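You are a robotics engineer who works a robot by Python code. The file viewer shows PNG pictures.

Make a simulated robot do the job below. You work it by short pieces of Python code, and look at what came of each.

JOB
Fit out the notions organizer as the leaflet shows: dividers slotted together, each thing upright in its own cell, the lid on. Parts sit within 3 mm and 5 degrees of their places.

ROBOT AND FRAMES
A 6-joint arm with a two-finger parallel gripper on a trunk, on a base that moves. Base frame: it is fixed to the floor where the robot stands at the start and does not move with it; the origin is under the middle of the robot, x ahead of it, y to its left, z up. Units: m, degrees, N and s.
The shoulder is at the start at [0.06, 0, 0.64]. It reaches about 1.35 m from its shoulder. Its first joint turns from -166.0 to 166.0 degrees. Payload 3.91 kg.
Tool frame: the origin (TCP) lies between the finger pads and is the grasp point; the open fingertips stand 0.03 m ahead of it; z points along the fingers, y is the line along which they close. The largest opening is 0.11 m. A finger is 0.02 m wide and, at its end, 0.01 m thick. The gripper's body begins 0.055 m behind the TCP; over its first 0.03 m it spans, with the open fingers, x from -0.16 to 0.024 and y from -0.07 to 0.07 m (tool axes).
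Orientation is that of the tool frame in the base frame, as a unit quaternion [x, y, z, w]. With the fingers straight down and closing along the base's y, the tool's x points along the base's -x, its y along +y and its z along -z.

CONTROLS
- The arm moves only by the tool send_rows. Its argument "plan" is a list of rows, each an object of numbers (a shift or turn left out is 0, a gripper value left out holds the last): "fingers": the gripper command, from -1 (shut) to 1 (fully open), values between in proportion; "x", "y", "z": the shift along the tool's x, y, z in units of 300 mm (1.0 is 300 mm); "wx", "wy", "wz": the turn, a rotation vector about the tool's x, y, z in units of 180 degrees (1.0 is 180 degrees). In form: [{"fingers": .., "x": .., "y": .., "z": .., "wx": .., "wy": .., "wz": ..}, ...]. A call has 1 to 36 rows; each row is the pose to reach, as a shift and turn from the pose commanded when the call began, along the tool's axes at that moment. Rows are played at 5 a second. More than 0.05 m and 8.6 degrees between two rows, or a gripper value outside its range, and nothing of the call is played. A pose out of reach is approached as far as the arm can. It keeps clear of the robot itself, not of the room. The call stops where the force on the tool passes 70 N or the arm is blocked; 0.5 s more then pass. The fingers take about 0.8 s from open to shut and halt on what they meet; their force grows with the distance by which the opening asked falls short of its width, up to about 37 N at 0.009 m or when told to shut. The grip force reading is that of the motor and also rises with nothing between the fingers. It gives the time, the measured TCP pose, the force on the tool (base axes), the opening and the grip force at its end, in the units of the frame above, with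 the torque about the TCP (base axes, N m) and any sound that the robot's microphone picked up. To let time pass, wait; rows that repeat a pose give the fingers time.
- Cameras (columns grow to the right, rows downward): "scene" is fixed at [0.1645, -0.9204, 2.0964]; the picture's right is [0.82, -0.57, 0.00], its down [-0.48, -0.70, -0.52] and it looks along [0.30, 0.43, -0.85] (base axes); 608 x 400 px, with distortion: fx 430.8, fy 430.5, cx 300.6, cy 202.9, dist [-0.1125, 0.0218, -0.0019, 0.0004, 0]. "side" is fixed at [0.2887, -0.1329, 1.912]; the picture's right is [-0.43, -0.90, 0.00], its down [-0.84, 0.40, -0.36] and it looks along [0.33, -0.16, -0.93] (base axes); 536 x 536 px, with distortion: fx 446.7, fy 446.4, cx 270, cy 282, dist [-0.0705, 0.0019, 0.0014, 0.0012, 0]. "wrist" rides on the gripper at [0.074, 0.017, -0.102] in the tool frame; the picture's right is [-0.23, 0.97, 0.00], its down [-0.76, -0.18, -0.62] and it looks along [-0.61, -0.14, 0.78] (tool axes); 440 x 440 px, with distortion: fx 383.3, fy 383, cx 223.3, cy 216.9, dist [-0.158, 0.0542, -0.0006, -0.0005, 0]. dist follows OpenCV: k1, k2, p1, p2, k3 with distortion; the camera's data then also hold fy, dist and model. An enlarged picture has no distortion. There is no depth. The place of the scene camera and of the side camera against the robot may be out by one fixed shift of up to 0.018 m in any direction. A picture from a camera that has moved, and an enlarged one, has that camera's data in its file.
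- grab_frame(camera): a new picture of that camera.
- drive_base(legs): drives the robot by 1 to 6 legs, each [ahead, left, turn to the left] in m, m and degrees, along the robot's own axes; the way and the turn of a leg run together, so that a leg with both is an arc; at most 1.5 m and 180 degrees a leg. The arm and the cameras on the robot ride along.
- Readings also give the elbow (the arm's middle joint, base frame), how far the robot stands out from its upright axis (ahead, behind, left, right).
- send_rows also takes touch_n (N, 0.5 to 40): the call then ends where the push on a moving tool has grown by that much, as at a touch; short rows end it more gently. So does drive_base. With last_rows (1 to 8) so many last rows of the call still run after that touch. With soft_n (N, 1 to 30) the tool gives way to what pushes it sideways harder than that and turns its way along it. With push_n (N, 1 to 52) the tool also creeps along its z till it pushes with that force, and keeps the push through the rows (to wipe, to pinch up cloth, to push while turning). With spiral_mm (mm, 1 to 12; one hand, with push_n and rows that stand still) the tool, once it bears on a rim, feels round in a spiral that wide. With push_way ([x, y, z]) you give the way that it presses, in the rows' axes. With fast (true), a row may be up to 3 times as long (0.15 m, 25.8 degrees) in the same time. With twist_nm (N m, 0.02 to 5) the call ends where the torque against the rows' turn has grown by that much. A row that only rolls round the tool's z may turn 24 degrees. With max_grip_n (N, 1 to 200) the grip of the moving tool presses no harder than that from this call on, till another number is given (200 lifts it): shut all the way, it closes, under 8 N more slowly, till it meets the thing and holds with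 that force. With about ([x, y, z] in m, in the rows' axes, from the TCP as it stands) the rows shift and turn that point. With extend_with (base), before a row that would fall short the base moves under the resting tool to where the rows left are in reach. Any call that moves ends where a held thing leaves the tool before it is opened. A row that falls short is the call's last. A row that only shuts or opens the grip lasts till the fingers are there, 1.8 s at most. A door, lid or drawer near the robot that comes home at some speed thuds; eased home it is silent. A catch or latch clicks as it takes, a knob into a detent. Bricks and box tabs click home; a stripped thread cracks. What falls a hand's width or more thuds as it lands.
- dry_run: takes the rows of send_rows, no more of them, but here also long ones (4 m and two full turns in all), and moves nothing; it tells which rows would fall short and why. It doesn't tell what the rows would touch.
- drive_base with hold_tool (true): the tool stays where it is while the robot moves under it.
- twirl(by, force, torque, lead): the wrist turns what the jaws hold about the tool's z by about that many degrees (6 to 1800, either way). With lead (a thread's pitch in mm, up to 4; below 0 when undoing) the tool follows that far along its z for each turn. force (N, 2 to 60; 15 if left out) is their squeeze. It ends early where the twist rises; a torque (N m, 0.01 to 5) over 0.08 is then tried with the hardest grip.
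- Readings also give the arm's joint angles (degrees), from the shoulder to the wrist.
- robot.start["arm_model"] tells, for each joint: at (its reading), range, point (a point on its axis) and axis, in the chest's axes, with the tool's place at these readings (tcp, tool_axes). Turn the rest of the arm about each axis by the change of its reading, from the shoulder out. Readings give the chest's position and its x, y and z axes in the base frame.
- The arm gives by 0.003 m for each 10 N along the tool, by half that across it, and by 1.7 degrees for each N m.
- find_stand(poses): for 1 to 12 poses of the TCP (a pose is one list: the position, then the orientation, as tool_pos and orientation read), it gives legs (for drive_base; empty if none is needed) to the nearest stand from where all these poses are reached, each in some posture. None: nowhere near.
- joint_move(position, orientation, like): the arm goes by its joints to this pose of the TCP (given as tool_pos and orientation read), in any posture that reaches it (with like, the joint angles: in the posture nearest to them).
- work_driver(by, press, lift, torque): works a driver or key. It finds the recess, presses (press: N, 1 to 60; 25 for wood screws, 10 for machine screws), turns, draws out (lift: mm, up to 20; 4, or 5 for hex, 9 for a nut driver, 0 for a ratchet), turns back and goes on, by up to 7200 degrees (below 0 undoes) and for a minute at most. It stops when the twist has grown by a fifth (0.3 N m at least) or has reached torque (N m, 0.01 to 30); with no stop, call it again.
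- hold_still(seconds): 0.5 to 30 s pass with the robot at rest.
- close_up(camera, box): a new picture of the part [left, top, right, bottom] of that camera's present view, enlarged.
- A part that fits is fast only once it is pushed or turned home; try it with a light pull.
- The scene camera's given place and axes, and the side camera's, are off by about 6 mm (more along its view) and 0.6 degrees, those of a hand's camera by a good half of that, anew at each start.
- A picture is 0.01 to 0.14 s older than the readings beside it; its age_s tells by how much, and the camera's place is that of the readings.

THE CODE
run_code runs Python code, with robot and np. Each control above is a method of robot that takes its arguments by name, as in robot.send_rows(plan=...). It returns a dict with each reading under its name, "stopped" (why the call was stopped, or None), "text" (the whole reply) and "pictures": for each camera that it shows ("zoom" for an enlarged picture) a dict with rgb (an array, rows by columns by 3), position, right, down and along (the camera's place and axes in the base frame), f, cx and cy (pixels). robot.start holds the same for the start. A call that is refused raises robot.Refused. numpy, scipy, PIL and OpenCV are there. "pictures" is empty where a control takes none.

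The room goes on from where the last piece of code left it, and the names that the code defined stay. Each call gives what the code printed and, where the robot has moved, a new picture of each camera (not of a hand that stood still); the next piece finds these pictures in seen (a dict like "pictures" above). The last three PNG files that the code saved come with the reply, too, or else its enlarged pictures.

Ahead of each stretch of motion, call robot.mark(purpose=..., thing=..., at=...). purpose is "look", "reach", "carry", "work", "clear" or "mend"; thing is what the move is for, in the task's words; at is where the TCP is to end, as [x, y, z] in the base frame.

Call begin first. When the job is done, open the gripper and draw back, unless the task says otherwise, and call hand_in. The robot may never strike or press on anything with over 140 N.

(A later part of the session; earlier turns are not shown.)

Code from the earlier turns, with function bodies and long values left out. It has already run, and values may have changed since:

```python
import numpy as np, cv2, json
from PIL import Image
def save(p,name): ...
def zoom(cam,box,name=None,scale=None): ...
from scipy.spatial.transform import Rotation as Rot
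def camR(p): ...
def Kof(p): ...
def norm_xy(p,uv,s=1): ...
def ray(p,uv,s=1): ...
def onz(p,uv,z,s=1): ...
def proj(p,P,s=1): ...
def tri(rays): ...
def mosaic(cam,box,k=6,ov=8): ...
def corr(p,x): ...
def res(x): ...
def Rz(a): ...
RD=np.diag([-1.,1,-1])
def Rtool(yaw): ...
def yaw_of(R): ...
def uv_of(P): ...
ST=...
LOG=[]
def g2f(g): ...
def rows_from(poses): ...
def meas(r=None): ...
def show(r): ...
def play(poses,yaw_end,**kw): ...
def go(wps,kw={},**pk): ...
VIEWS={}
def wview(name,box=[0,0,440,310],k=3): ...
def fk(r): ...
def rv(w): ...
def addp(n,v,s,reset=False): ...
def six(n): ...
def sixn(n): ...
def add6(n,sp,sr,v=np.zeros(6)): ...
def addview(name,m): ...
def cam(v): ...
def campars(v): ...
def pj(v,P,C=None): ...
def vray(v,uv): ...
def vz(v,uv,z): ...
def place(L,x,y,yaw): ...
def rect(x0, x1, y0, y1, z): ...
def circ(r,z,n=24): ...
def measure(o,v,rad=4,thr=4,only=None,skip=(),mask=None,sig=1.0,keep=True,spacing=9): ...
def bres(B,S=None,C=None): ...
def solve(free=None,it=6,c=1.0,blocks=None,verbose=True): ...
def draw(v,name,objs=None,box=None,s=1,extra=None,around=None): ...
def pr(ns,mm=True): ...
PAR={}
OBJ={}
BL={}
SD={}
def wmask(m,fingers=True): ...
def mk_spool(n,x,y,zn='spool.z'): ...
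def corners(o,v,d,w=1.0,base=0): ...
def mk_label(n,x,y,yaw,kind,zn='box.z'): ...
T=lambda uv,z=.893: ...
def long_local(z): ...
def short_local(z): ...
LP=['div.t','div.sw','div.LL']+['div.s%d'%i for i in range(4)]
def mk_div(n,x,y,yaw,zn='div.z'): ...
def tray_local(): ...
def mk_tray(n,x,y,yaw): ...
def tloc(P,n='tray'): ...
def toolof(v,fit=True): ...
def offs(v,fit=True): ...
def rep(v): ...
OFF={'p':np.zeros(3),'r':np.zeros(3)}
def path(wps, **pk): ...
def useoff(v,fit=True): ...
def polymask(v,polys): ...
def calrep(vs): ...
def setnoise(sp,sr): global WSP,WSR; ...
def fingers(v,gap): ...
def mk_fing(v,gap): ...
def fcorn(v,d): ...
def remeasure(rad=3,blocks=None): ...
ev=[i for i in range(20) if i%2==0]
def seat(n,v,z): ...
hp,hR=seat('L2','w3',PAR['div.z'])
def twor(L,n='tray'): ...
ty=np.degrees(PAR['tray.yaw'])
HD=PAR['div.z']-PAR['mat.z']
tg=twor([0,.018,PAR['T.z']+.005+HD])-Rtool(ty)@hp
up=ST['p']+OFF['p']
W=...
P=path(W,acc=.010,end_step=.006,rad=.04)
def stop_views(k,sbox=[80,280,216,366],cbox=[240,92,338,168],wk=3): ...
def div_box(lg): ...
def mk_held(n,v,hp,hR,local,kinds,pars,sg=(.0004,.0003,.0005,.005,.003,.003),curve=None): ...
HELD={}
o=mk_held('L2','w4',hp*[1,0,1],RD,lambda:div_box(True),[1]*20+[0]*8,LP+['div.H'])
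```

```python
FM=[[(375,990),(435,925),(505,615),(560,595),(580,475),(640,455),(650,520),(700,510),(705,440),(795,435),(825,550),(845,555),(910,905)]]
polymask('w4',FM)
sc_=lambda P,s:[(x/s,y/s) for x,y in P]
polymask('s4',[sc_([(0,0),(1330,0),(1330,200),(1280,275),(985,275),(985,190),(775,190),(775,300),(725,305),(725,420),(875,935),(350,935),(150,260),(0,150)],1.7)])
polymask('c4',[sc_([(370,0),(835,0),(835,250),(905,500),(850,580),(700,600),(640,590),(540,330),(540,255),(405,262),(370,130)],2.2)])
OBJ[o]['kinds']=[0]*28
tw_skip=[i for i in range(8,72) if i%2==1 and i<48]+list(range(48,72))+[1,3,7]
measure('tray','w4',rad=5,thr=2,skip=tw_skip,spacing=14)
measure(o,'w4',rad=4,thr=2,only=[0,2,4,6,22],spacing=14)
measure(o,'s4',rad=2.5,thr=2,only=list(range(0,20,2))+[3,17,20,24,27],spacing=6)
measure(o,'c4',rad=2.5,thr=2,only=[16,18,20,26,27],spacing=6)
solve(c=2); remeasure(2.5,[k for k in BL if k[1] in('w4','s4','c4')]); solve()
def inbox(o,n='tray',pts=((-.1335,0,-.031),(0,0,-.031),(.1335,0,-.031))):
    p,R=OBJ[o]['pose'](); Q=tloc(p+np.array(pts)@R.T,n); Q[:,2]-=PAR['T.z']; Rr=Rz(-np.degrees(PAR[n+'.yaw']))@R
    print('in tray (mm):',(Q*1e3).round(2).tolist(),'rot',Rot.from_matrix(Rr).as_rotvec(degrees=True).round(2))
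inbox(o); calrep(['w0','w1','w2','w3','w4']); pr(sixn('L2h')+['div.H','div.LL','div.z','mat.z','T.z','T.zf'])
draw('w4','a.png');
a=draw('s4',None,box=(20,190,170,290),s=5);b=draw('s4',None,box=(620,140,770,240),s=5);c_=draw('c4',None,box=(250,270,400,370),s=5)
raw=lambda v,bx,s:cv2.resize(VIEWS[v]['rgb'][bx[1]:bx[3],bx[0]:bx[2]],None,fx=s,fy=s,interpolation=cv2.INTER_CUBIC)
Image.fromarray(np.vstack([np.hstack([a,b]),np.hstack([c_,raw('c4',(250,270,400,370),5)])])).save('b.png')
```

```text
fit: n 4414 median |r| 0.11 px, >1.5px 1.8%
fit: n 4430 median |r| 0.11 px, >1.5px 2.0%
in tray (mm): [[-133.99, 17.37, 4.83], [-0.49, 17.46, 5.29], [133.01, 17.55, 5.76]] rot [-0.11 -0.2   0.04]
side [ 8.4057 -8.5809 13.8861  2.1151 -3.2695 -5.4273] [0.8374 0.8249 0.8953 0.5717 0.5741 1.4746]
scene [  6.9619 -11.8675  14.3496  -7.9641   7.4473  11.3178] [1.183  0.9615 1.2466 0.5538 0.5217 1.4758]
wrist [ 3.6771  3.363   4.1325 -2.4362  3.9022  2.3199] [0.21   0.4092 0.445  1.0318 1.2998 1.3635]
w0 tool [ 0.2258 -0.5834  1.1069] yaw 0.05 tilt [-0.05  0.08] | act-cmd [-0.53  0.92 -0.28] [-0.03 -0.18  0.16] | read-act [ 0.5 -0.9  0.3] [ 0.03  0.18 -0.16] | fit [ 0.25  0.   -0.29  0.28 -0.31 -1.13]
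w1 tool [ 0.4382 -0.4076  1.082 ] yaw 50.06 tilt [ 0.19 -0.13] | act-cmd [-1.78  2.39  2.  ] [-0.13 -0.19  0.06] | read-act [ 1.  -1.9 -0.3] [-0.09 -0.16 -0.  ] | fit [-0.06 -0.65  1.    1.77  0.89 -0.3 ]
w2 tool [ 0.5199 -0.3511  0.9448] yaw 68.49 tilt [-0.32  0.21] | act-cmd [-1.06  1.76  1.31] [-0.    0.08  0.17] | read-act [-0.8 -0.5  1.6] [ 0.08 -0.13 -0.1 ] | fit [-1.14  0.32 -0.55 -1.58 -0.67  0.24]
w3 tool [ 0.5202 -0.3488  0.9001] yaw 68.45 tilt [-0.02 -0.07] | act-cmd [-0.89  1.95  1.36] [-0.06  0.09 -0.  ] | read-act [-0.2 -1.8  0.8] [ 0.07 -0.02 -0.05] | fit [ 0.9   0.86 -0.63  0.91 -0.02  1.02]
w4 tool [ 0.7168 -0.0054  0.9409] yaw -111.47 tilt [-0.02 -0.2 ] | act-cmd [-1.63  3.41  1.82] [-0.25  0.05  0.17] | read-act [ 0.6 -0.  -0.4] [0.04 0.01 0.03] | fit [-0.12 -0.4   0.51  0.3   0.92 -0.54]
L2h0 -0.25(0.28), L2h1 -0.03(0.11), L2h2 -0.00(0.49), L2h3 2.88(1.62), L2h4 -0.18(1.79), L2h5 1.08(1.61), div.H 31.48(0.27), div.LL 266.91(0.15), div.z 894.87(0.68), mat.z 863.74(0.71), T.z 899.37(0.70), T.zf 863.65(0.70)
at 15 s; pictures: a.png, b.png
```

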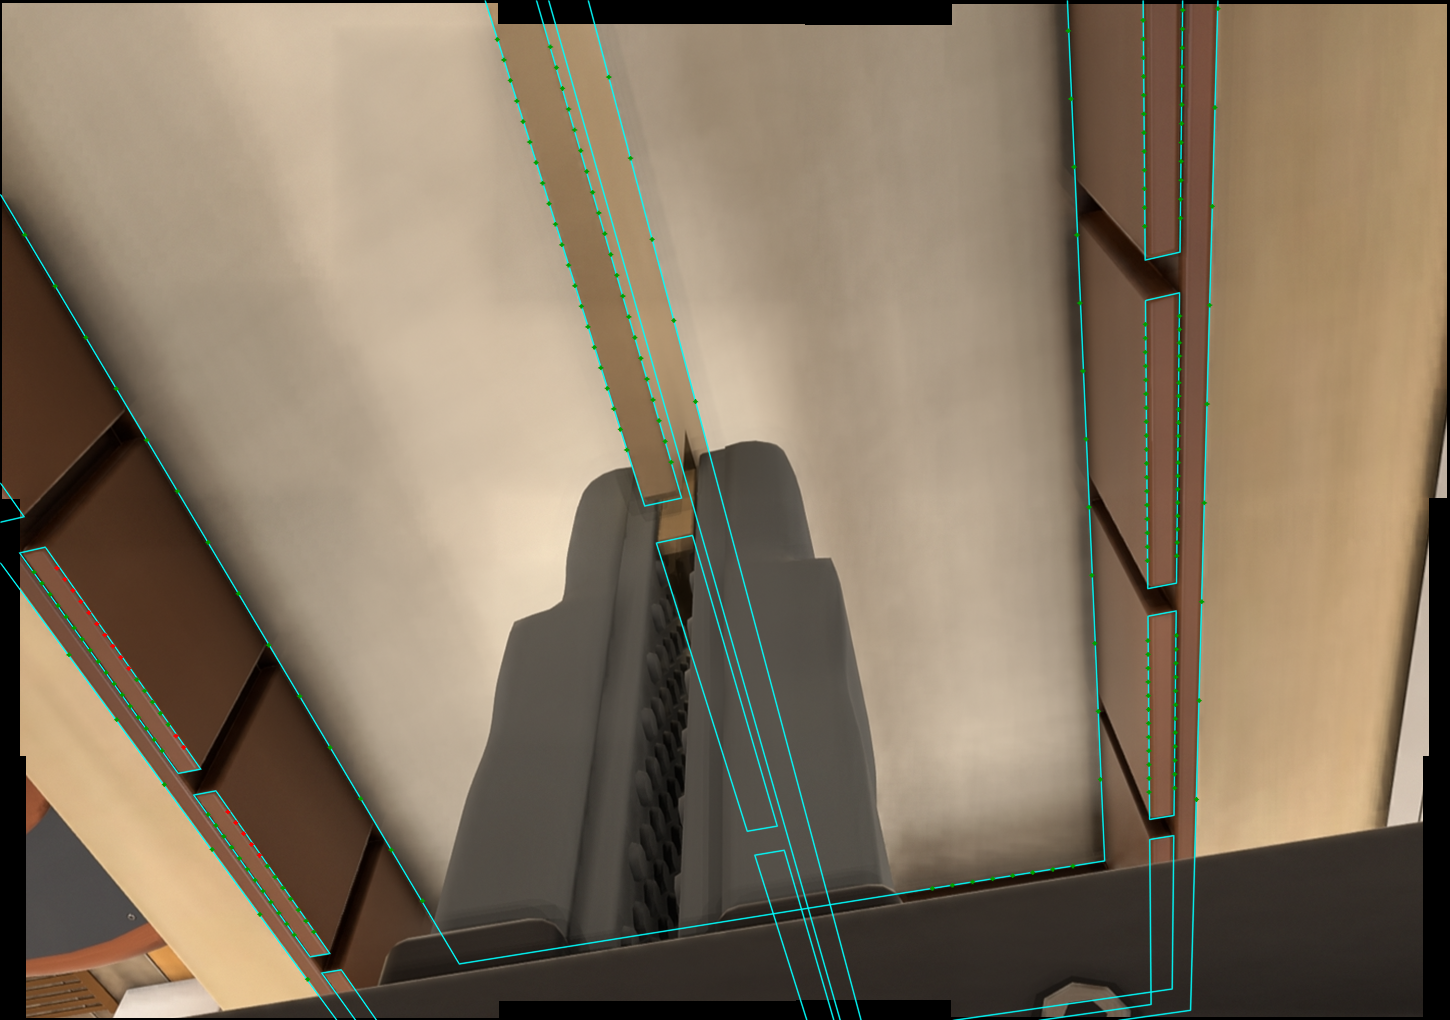

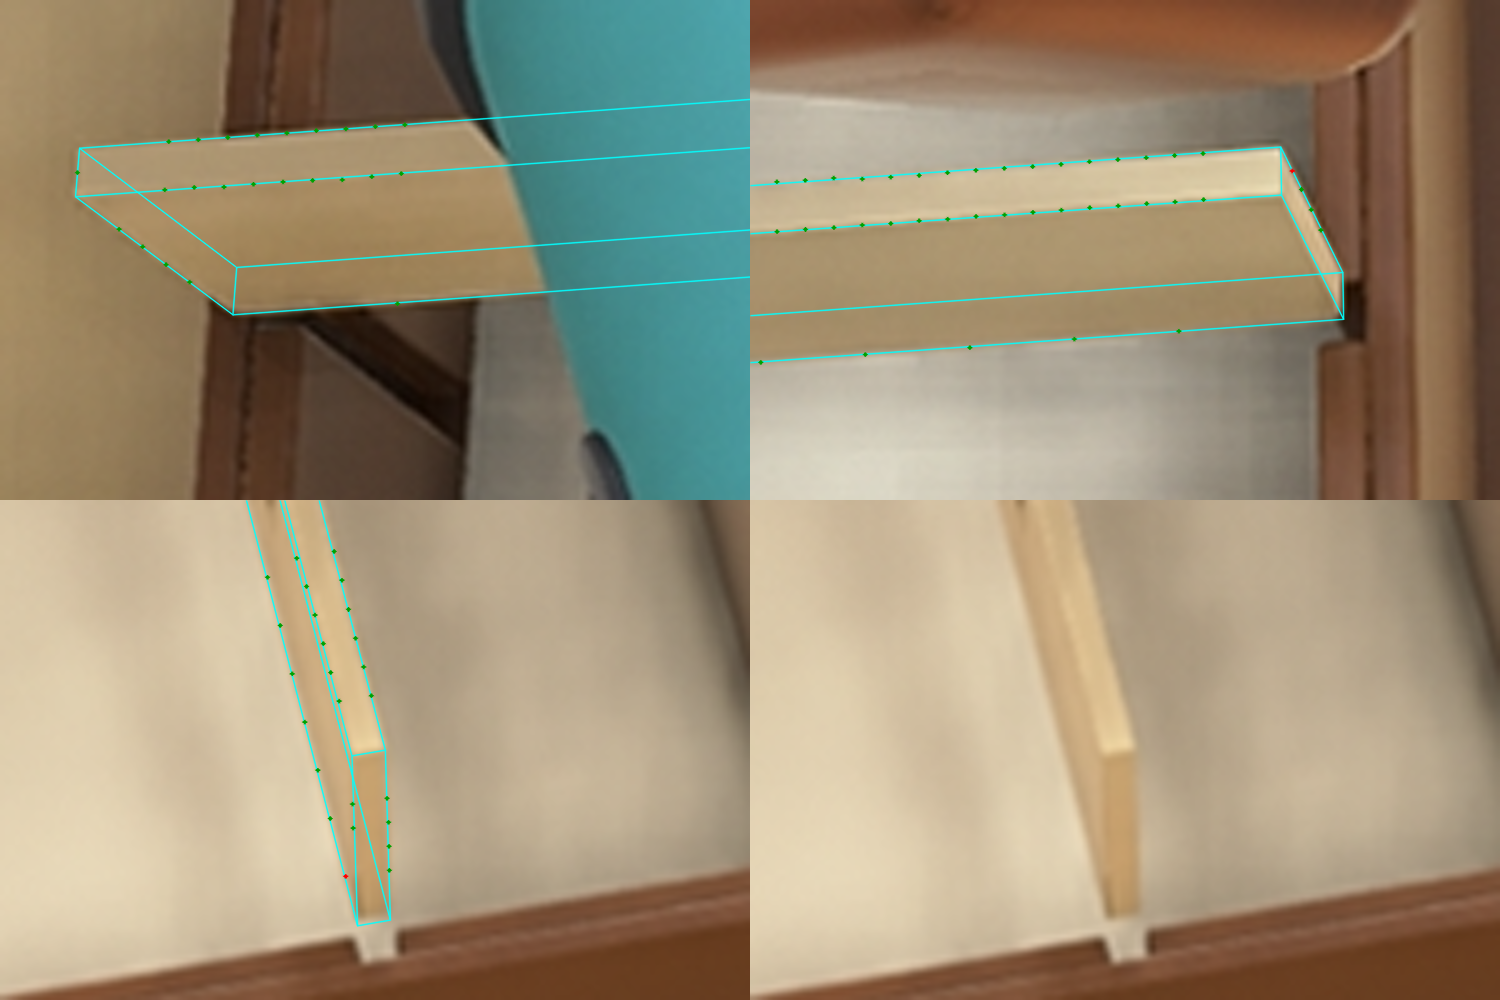

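```python
def relposes(steps,dp=np.zeros(3),dr=np.zeros(3),about=None,nblend=1):
    """downward steps (m); correction dp, dr (world) about the point 'about' (offset from TCP), reached after nblend rows"""
    out=[];z=0; a=np.zeros(3) if about is None else about
    for i,s in enumerate(steps):
        z+=s; t=min(1,(i+1)/nblend); Rc=rv(dr*t)
        out.append((ST['p']+dp*t+a-Rc@a+[0,0,-z],Rc@ST['R'],None))
    return out
def corr_to(o,u,v,yaw=0,n='tray',pt=(0,0,-.031)):
    p,R=OBJ[o]['pose'](); c=p+R@pt; t=twor([u,v,c[2]],n); Rt=Rz(np.degrees(PAR[n+'.yaw'])+yaw)
    return t-c,Rot.from_matrix(Rt@R.T).as_rotvec(),c-toolof(o.split('@')[1])[0],c[2]
dp,dr,ab,zb=corr_to(o,-.0001,.018); print(dp*1e3,np.degrees(dr),ab,zb-PAR['T.zf'])
steps=[.001,.0015,.0015,.0015,.0015,.002,.003,.004,.005,.005,.005,.004,.002,.0015,.001,.001,.001,.001]; print(sum(steps))
robot.mark(purpose='carry',thing='long divider',at=[float(x) for x in toolof('w4')[0]+dp-[0,0,.041]])
r=play(relposes(steps,dp,dr,ab),ST['yaw'],touch_n=4)
```

```text
[ 0.3603 -0.558   0.    ] [ 0.145  -0.1771 -0.0365] [-0.0001 -0.0001 -0.0363] 0.04101183341455272
0.0425
t 17.0 pos [ 0.7165 -0.0079  0.9281] yaw -111.60 tilt [0.38 0.26] cmd-meas mm [0. 0. 0.] F [0.0, 0.3, 0.9] T [-0.04, 0.02, -0.02] gap 0.0032 36.8 stop stopped in row 10: the force on the tool changed by as much as was asked; the commanded pose now lies on the row's line, as far along as the tool got
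    joint angles: [0.7, 6.2, 0.0, 98.0, 0.2, 75.4, 110.7] | joints allow a turn about the tool's z of: [60.0, -280.0] | stopped in row 10: the force on the tool changed by as much as was asked; the commanded pose now lies on the row's line, as far along as the tool got
at 17 s; pictures: scene, wrist, side
```

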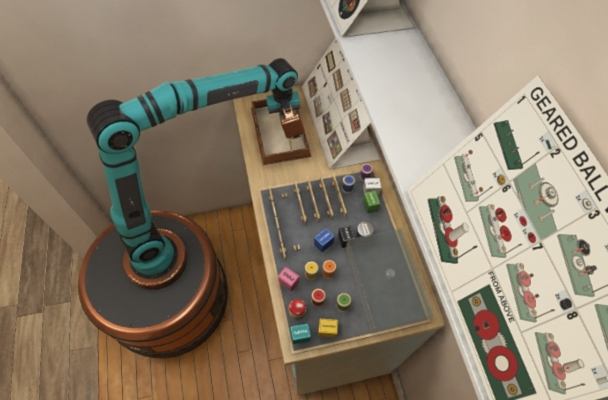

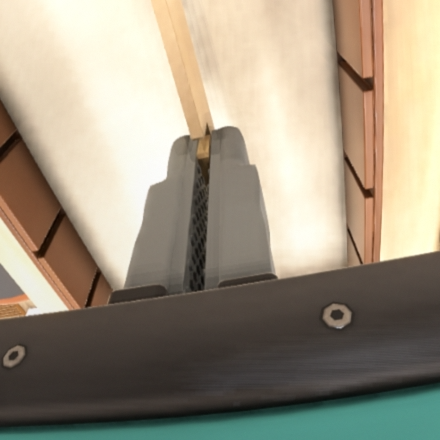

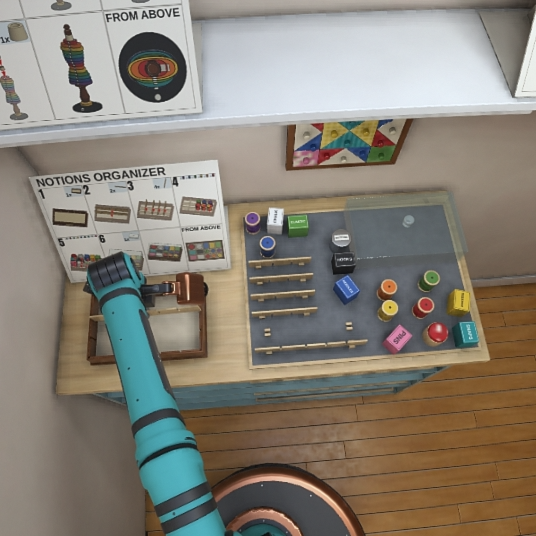

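```python
stop_views(5)
o5=mk_held('L2b','w5',HELD['L2'][0]+six('L2h')[:3],RD,lambda:div_box(True),[0]*28,LP+['div.H'],sg=(.002,.0002,.002,.004,.1,.003))
rep('w5')
draw('w5','a.png',objs=['tray',o5]);draw('s5','b.png',objs=[],s=1.7);draw('c5','c.png',objs=[],s=2.2)
```

```text
w5 cam in tool [ 0.0745  0.0171 -0.1006] [-27.4691 -34.6269  98.5932]
w5 tool [ 0.7165 -0.0074  0.9269] yaw -111.41 tilt [0.27 0.19] | act-cmd [ 0.04  0.45 -1.21] [-0.07  0.1   0.19] | read-act [-0.  -0.5  1.2] [ 0.07 -0.1  -0.19] | fit [0. 0. 0. 0. 0. 0.]
at 17 s; pictures: a.png, b.png, c.png
```

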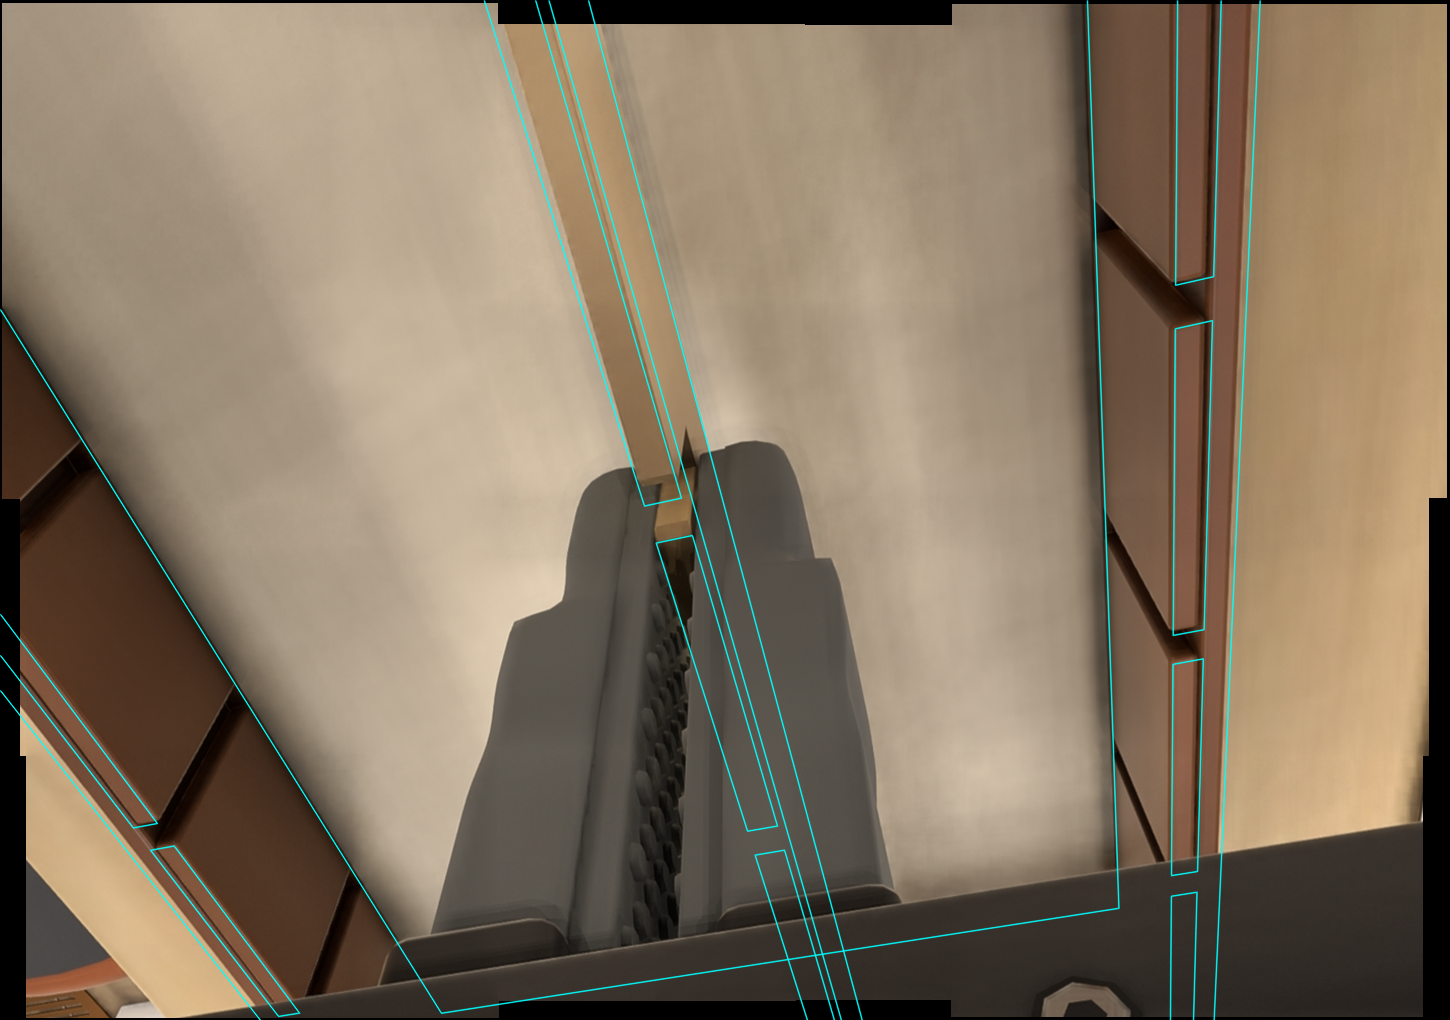

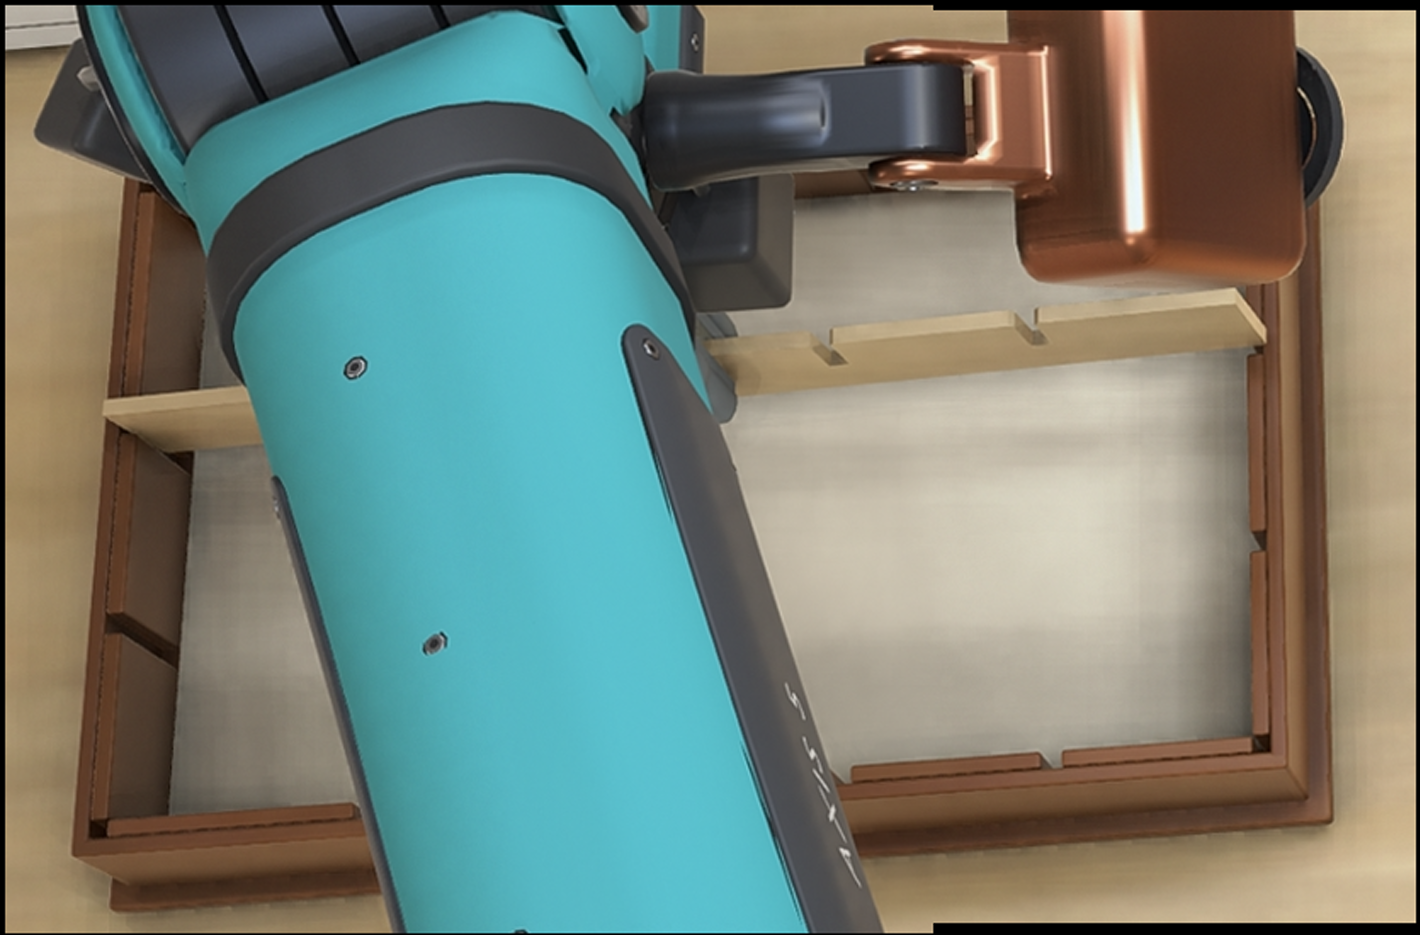

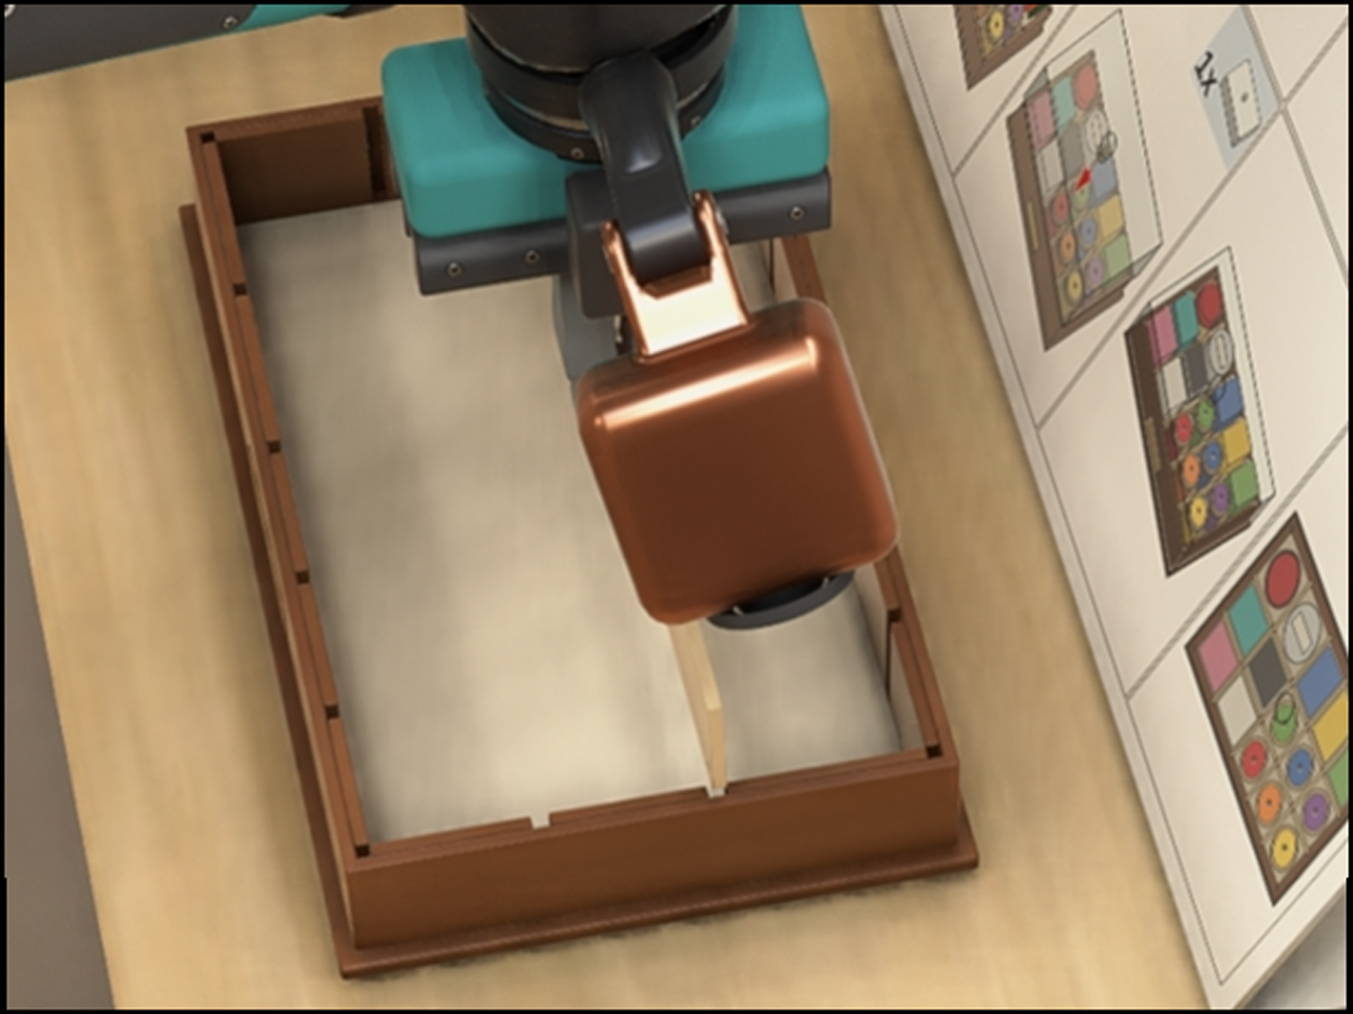

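```python
polymask('w5',FM)
polymask('s5',[sc_([(0,0),(1350,0),(1350,200),(1300,285),(1010,285),(1010,200),(800,200),(800,312),(742,315),(742,420),(895,935),(372,935),(200,290),(0,150)],1.7)])
polymask('c5',[sc_([(370,0),(840,0),(840,250),(910,540),(850,620),(720,640),(650,632),(545,370),(545,290),(415,302),(375,130)],2.2)])
PAR['L2bh4']=0.09
U=pj('s5',OBJ[o5]['fn']()); print(U[3]*1.7,U[17]*1.7)
if U[17][0][1]>U[3][0][1]-40: PAR['L2bh4']=-0.09
U=pj('s5',OBJ[o5]['fn']()); print(U[3]*1.7,U[17]*1.7)
def pts_obs(o,v,items,w=1.0):
    idx=[];pts=[]
    for segs,p in items:
        for s in segs: idx.append(s);pts.append(p)
    BL[(o,v)]=dict(o=o,v=v,idx=np.array(idx),pts=np.array(pts,float),w=np.full(len(idx),w),args={},fixed=True)
pts_obs(o5,'s5',[((2,3),(105/1.7,400/1.7)),((17,18),(1235/1.7,289/1.7)),((20,),(1000/1.7,370/1.7))])
pts_obs(o5,'c5',[((17,18),(720/2.2,706/2.2))])
measure('tray','w5',rad=9,thr=2,skip=tw_skip,spacing=14)
fr=lambda n:n.startswith(('L2bh','w5_'))
solve(c=5,free=fr)
remeasure(3,[('tray','w5')])
measure(o5,'w5',rad=4,thr=1.5,only=[0,2,4,6],spacing=14)
measure(o5,'s5',rad=2.5,thr=2,only=list(range(0,20,2))+[3,17,20,27],spacing=6)
measure(o5,'c5',rad=2.5,thr=2,only=[16,18,20,26,27],spacing=6)
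solve(c=2,free=fr); remeasure(2.5,[k for k in BL if k[1] in('w5','s5','c5')]); solve(free=fr)
inbox(o5); inbox(o5,pts=((-.1335,0,0),(.1335,0,0))); rep('w5'); pr(sixn('L2bh')); print(tloc(toolof('w4')[0]),tloc(toolof('w5')[0]))
a=draw('s5',None,box=(20,190,170,290),s=5);b=draw('s5',None,box=(640,140,790,240),s=5);c_=draw('c5',None,box=(250,290,400,390),s=5)
Image.fromarray(np.vstack([np.hstack([a,b]),np.hstack([c_,raw('c5',(250,290,400,390),5)]),np.hstack([raw('s5',(20,190,170,290),5),raw('s5',(640,140,790,240),5)])])).save('b.png'); draw('w5','a.png')
```

```text
[[ 73.2257 372.2677]
 [ 71.9409 388.7914]] [[1257.5795  336.1422]
 [1257.247   320.1553]]
[[113.0726 402.8722]
 [111.8686 419.0883]] [[1242.4718  304.2967]
 [1242.1528  288.0115]]
fit: n 180 median |r| 0.37 px, >1.5px 2.8%
fit: n 329 median |r| 0.27 px, >1.5px 2.4%
fit: n 329 median |r| 0.27 px, >1.5px 3.0%
in tray (mm): [[-130.8, 18.35, -18.39], [2.23, 18.4, -7.21], [135.26, 18.46, 3.98]] rot [ 0.11 -4.8   0.03]
in tray (mm): [[-133.39, 18.29, 12.5], [132.67, 18.4, 34.87]] rot [ 0.11 -4.8   0.03]
w5 tool [ 0.717  -0.0073  0.9281] yaw -111.50 tilt [0.23 0.22] | act-cmd [ 0.5   0.64 -0.01] [-0.04  0.15  0.1 ] | read-act [-0.5 -0.6  0. ] [ 0.04 -0.15 -0.1 ] | fit [ 0.63  0.07  1.2   0.52  0.76 -1.5 ]
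L2bh0 1.40(0.90), L2bh1 -0.02(0.04), L2bh2 -0.24(0.15), L2bh3 0.48(2.69), L2bh4 -88.92(2.05), L2bh5 0.70(0.64)
[-0.0006  0.0175  0.9409] [0.0011 0.0184 0.9281]
at 17 s; pictures: b.png, a.png
```

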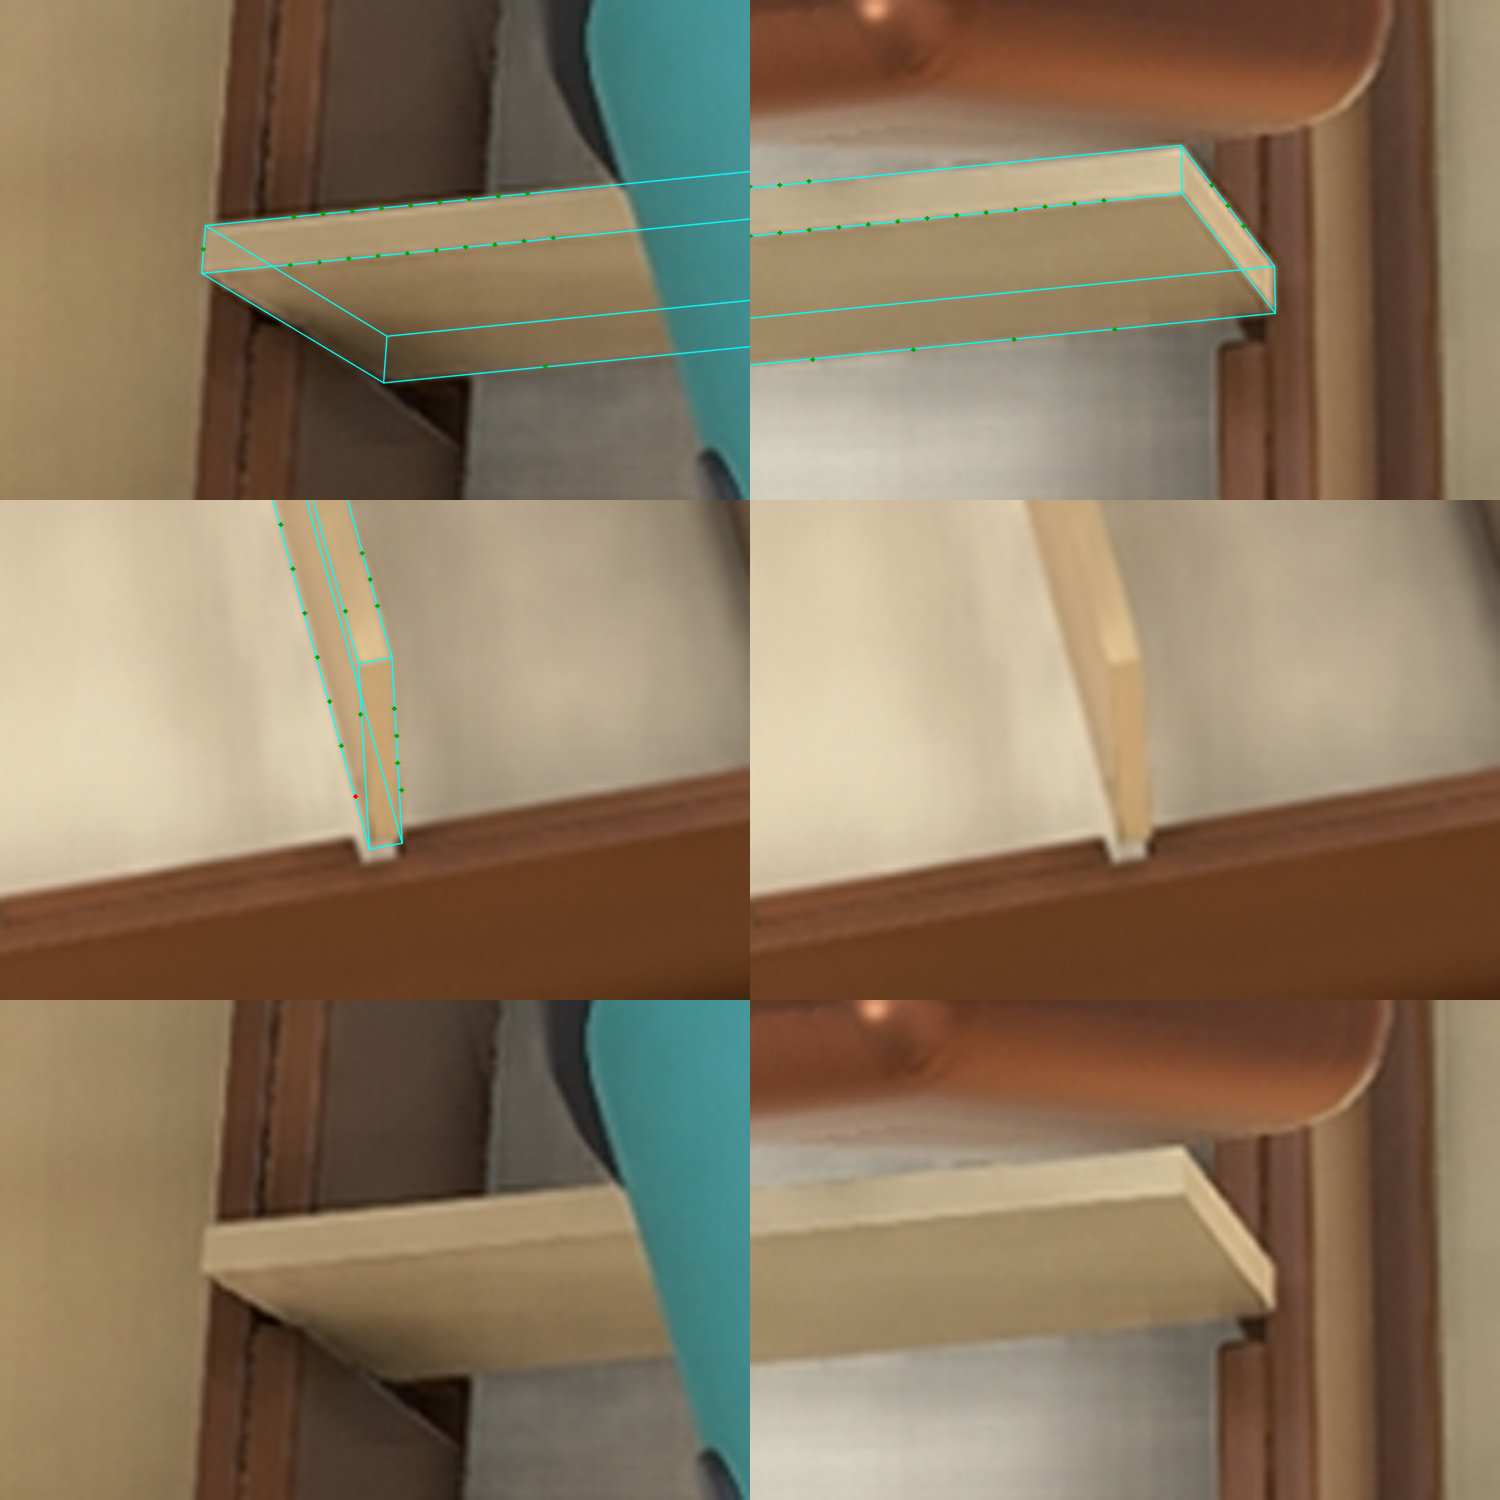

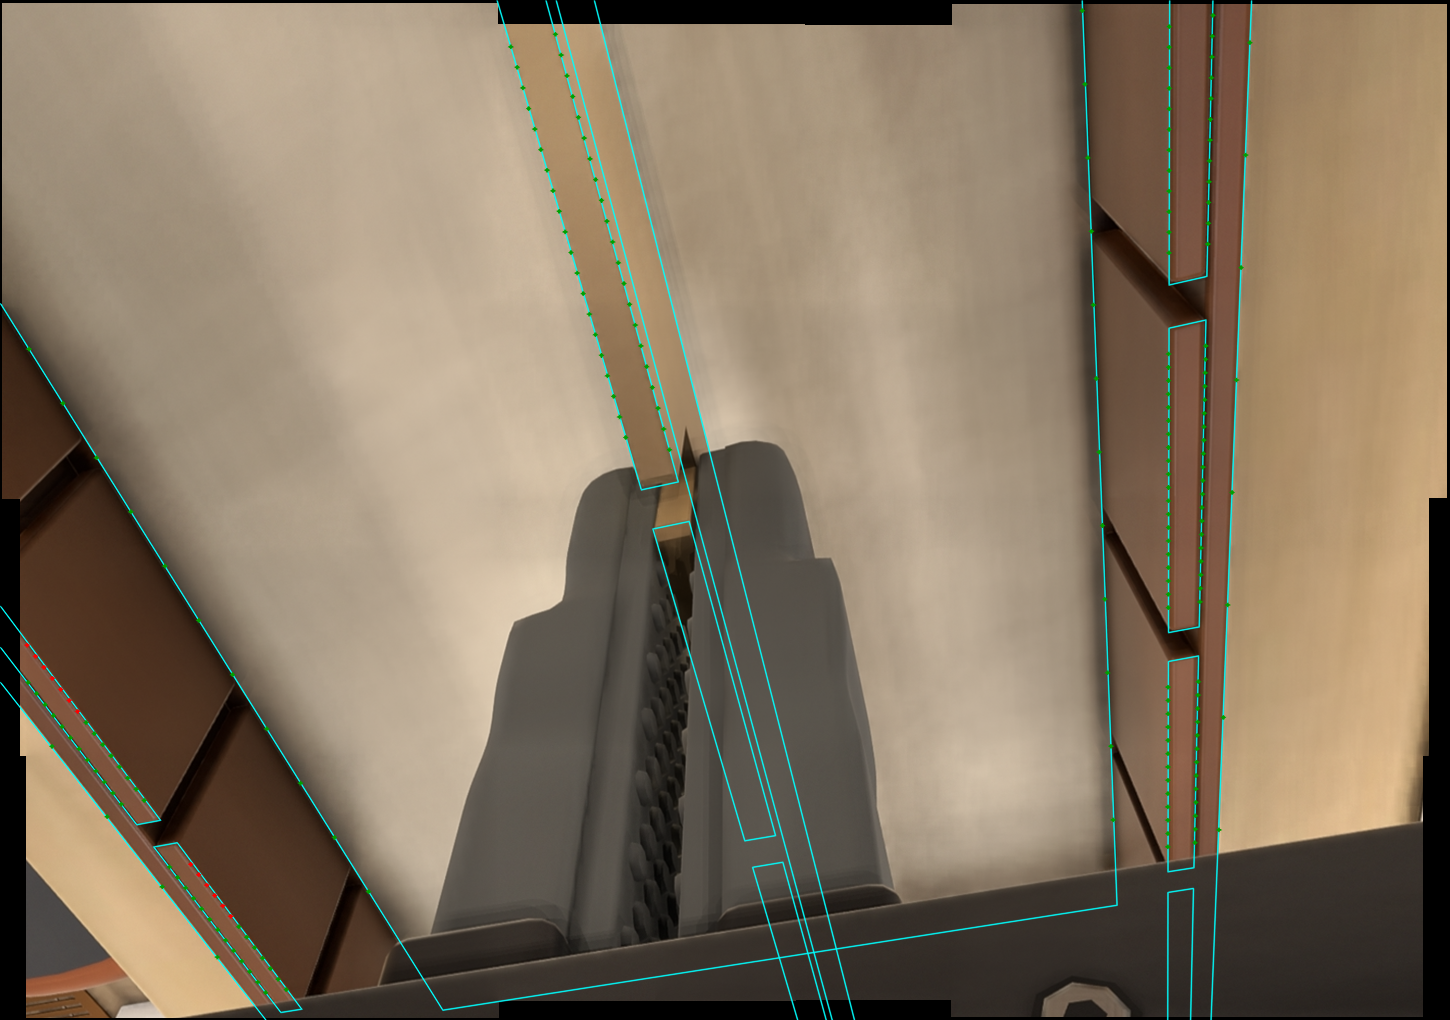

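```python
ST['p'],ST['R']=LOG[-2][0]['p'].copy(),LOG[-2][0]['R'].copy()
pl=relposes(steps,dp,dr,ab)[-1]; ST['p']=np.r_[pl[0][:2],toolof('w5')[0][2]-.0018]; ST['R']=pl[1]; ST['yaw']=yaw_of(pl[1])
VIEWS['w5']['cmd']=(ST['p'].copy(),ST['R'].copy()); rep('w4');rep('w5')
def play(poses,yaw_end,**kw):
    rows=rows_from(poses); assert len(rows)<=36,len(rows)
    p0=ST['p'].copy(); r=robot.send_rows(plan=rows,**kw); ST['last']=r
    if r['stopped'] is None and not any(k in kw for k in('push_n','soft_n')):
        ST['p'],ST['R']=poses[-1][0].copy(),poses[-1][1].copy()
    else:   # nearest point on the rows' line
        pm=meas(r)[0]-OFF['p']; L=[(p0,ST['R'])]+[q[:2] for q in poses]; best=None
        for a,b in zip(L[:-1],L[1:]):
            d=b[0]-a[0]; t=np.clip((pm-a[0])@d/max(d@d,1e-12),0,1); e=np.linalg.norm(a[0]+t*d-pm)
            if best is None or e<best[0]: best=(e,a[0]+t*d,rv(t*Rot.from_matrix(b[1]@a[1].T).as_rotvec())@a[1])
        ST['p'],ST['R']=best[1],best[2]
    ST['yaw']=yaw_end+((yaw_of(ST['R'])-yaw_end+180)%360-180)
    if poses[-1][2] is not None: ST['gap']=poses[-1][2]
    LOG.append((dict(p=ST['p'].copy(),R=ST['R'].copy()),{k:v for k,v in r.items() if k!='pictures'})); show(r); return r
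def move_obj(o,goals,pt):
    """goals: list of (tray-frame place of the object's point pt (z over rim), tray-frame rotvec deg); poses as relative steps from now"""
    p,R=OBJ[o]['pose'](); pt0,Rt0=toolof(o.split('@')[1]); c=p+R@pt; out=[]
    for q,w in goals:
        t=twor([q[0],q[1],q[2]+PAR['T.z']],TR); Rn=Rz(np.degrees(PAR[TR+'.yaw']))@rv(np.radians(w)); D=Rn@R.T
        out.append((ST['p']+(t+D@(pt0-c))-pt0,D@ST['R'],None))
    return out
TR='tray'
pt=np.array([.1335,0,-.031])
a=np.array([.13526,.01846,.004,.11,-4.8,.03]); b=np.array([.1336,.0181,.0015,.05,-2.2,0])
G=[(x[:3],x[3:]) for x in (a+(b-a)*t for t in(.3,.65,.9,1))]
P=move_obj(o5,G,pt); print([((p-ST['p'])*1e3).round(2) for p,_,_ in P])
robot.mark(purpose='mend',thing='long divider',at=[float(x) for x in toolof('w5')[0]+P[-1][0]-ST['p']])
r=play(P,ST['yaw'])
stop_views(6)
o6=mk_held('L2b','w6',None,None,lambda:div_box(True),[0]*28,LP+['div.H'])
for c in 'wsc': VIEWS[c+'6']['mask']=VIEWS[c+'5']['mask']
rep('w6');draw('w6','a.png',objs=['tray',o6]);draw('s6','b.png',objs=[o6],s=1.7);draw('c6','c.png',objs=[o6],s=2.2)
```

```text
w4 tool [ 0.7168 -0.0054  0.9409] yaw -111.47 tilt [-0.02 -0.2 ] | act-cmd [-1.63  3.41  1.82] [-0.25  0.05  0.17] | read-act [ 0.6 -0.  -0.4] [0.04 0.01 0.03] | fit [-0.12 -0.4   0.51  0.3   0.92 -0.54]
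w5 tool [ 0.717  -0.0073  0.9281] yaw -111.50 tilt [0.23 0.22] | act-cmd [-1.71  2.2   1.8 ] [ 0.03 -0.02  0.18] | read-act [-0.5 -0.6  0. ] [ 0.04 -0.15 -0.1 ] | fit [ 0.63  0.07  1.2   0.52  0.76 -1.5 ]
[array([-0.02,  0.17,  1.11]), array([-0.05,  0.34,  2.36]), array([-0.09,  0.44,  3.24]), array([-0.1 ,  0.47,  3.6 ])]
t 18.0 pos [ 0.716  -0.0079  0.9309] yaw -111.44 tilt [1.12 2.43] cmd-meas mm [ 2.6 -1.1 -1. ] F [0.1, 0.1, 0.2] T [0.01, -0.02, 0.0] gap 0.0032 37.7 stop None
    joint angles: [1.4, 5.8, 0.0, 98.0, 2.6, 75.0, 109.5] | joints allow a turn about the tool's z of: [60.0, -280.0]
w6 cam in tool [ 0.0746  0.0174 -0.1029] [-27.3809 -34.4272  98.6952]
w6 tool [ 0.7166 -0.0073  0.9317] yaw -111.29 tilt [1.18 2.48] | act-cmd [-2.    1.71  1.85] [-0.16 -0.08  0.42] | read-act [-0.6 -0.6 -0.8] [-0.05  0.06 -0.15] | fit [0. 0. 0. 0. 0. 0.]
at 18 s; pictures: scene, wrist, side, a.png, b.png, c.png
```

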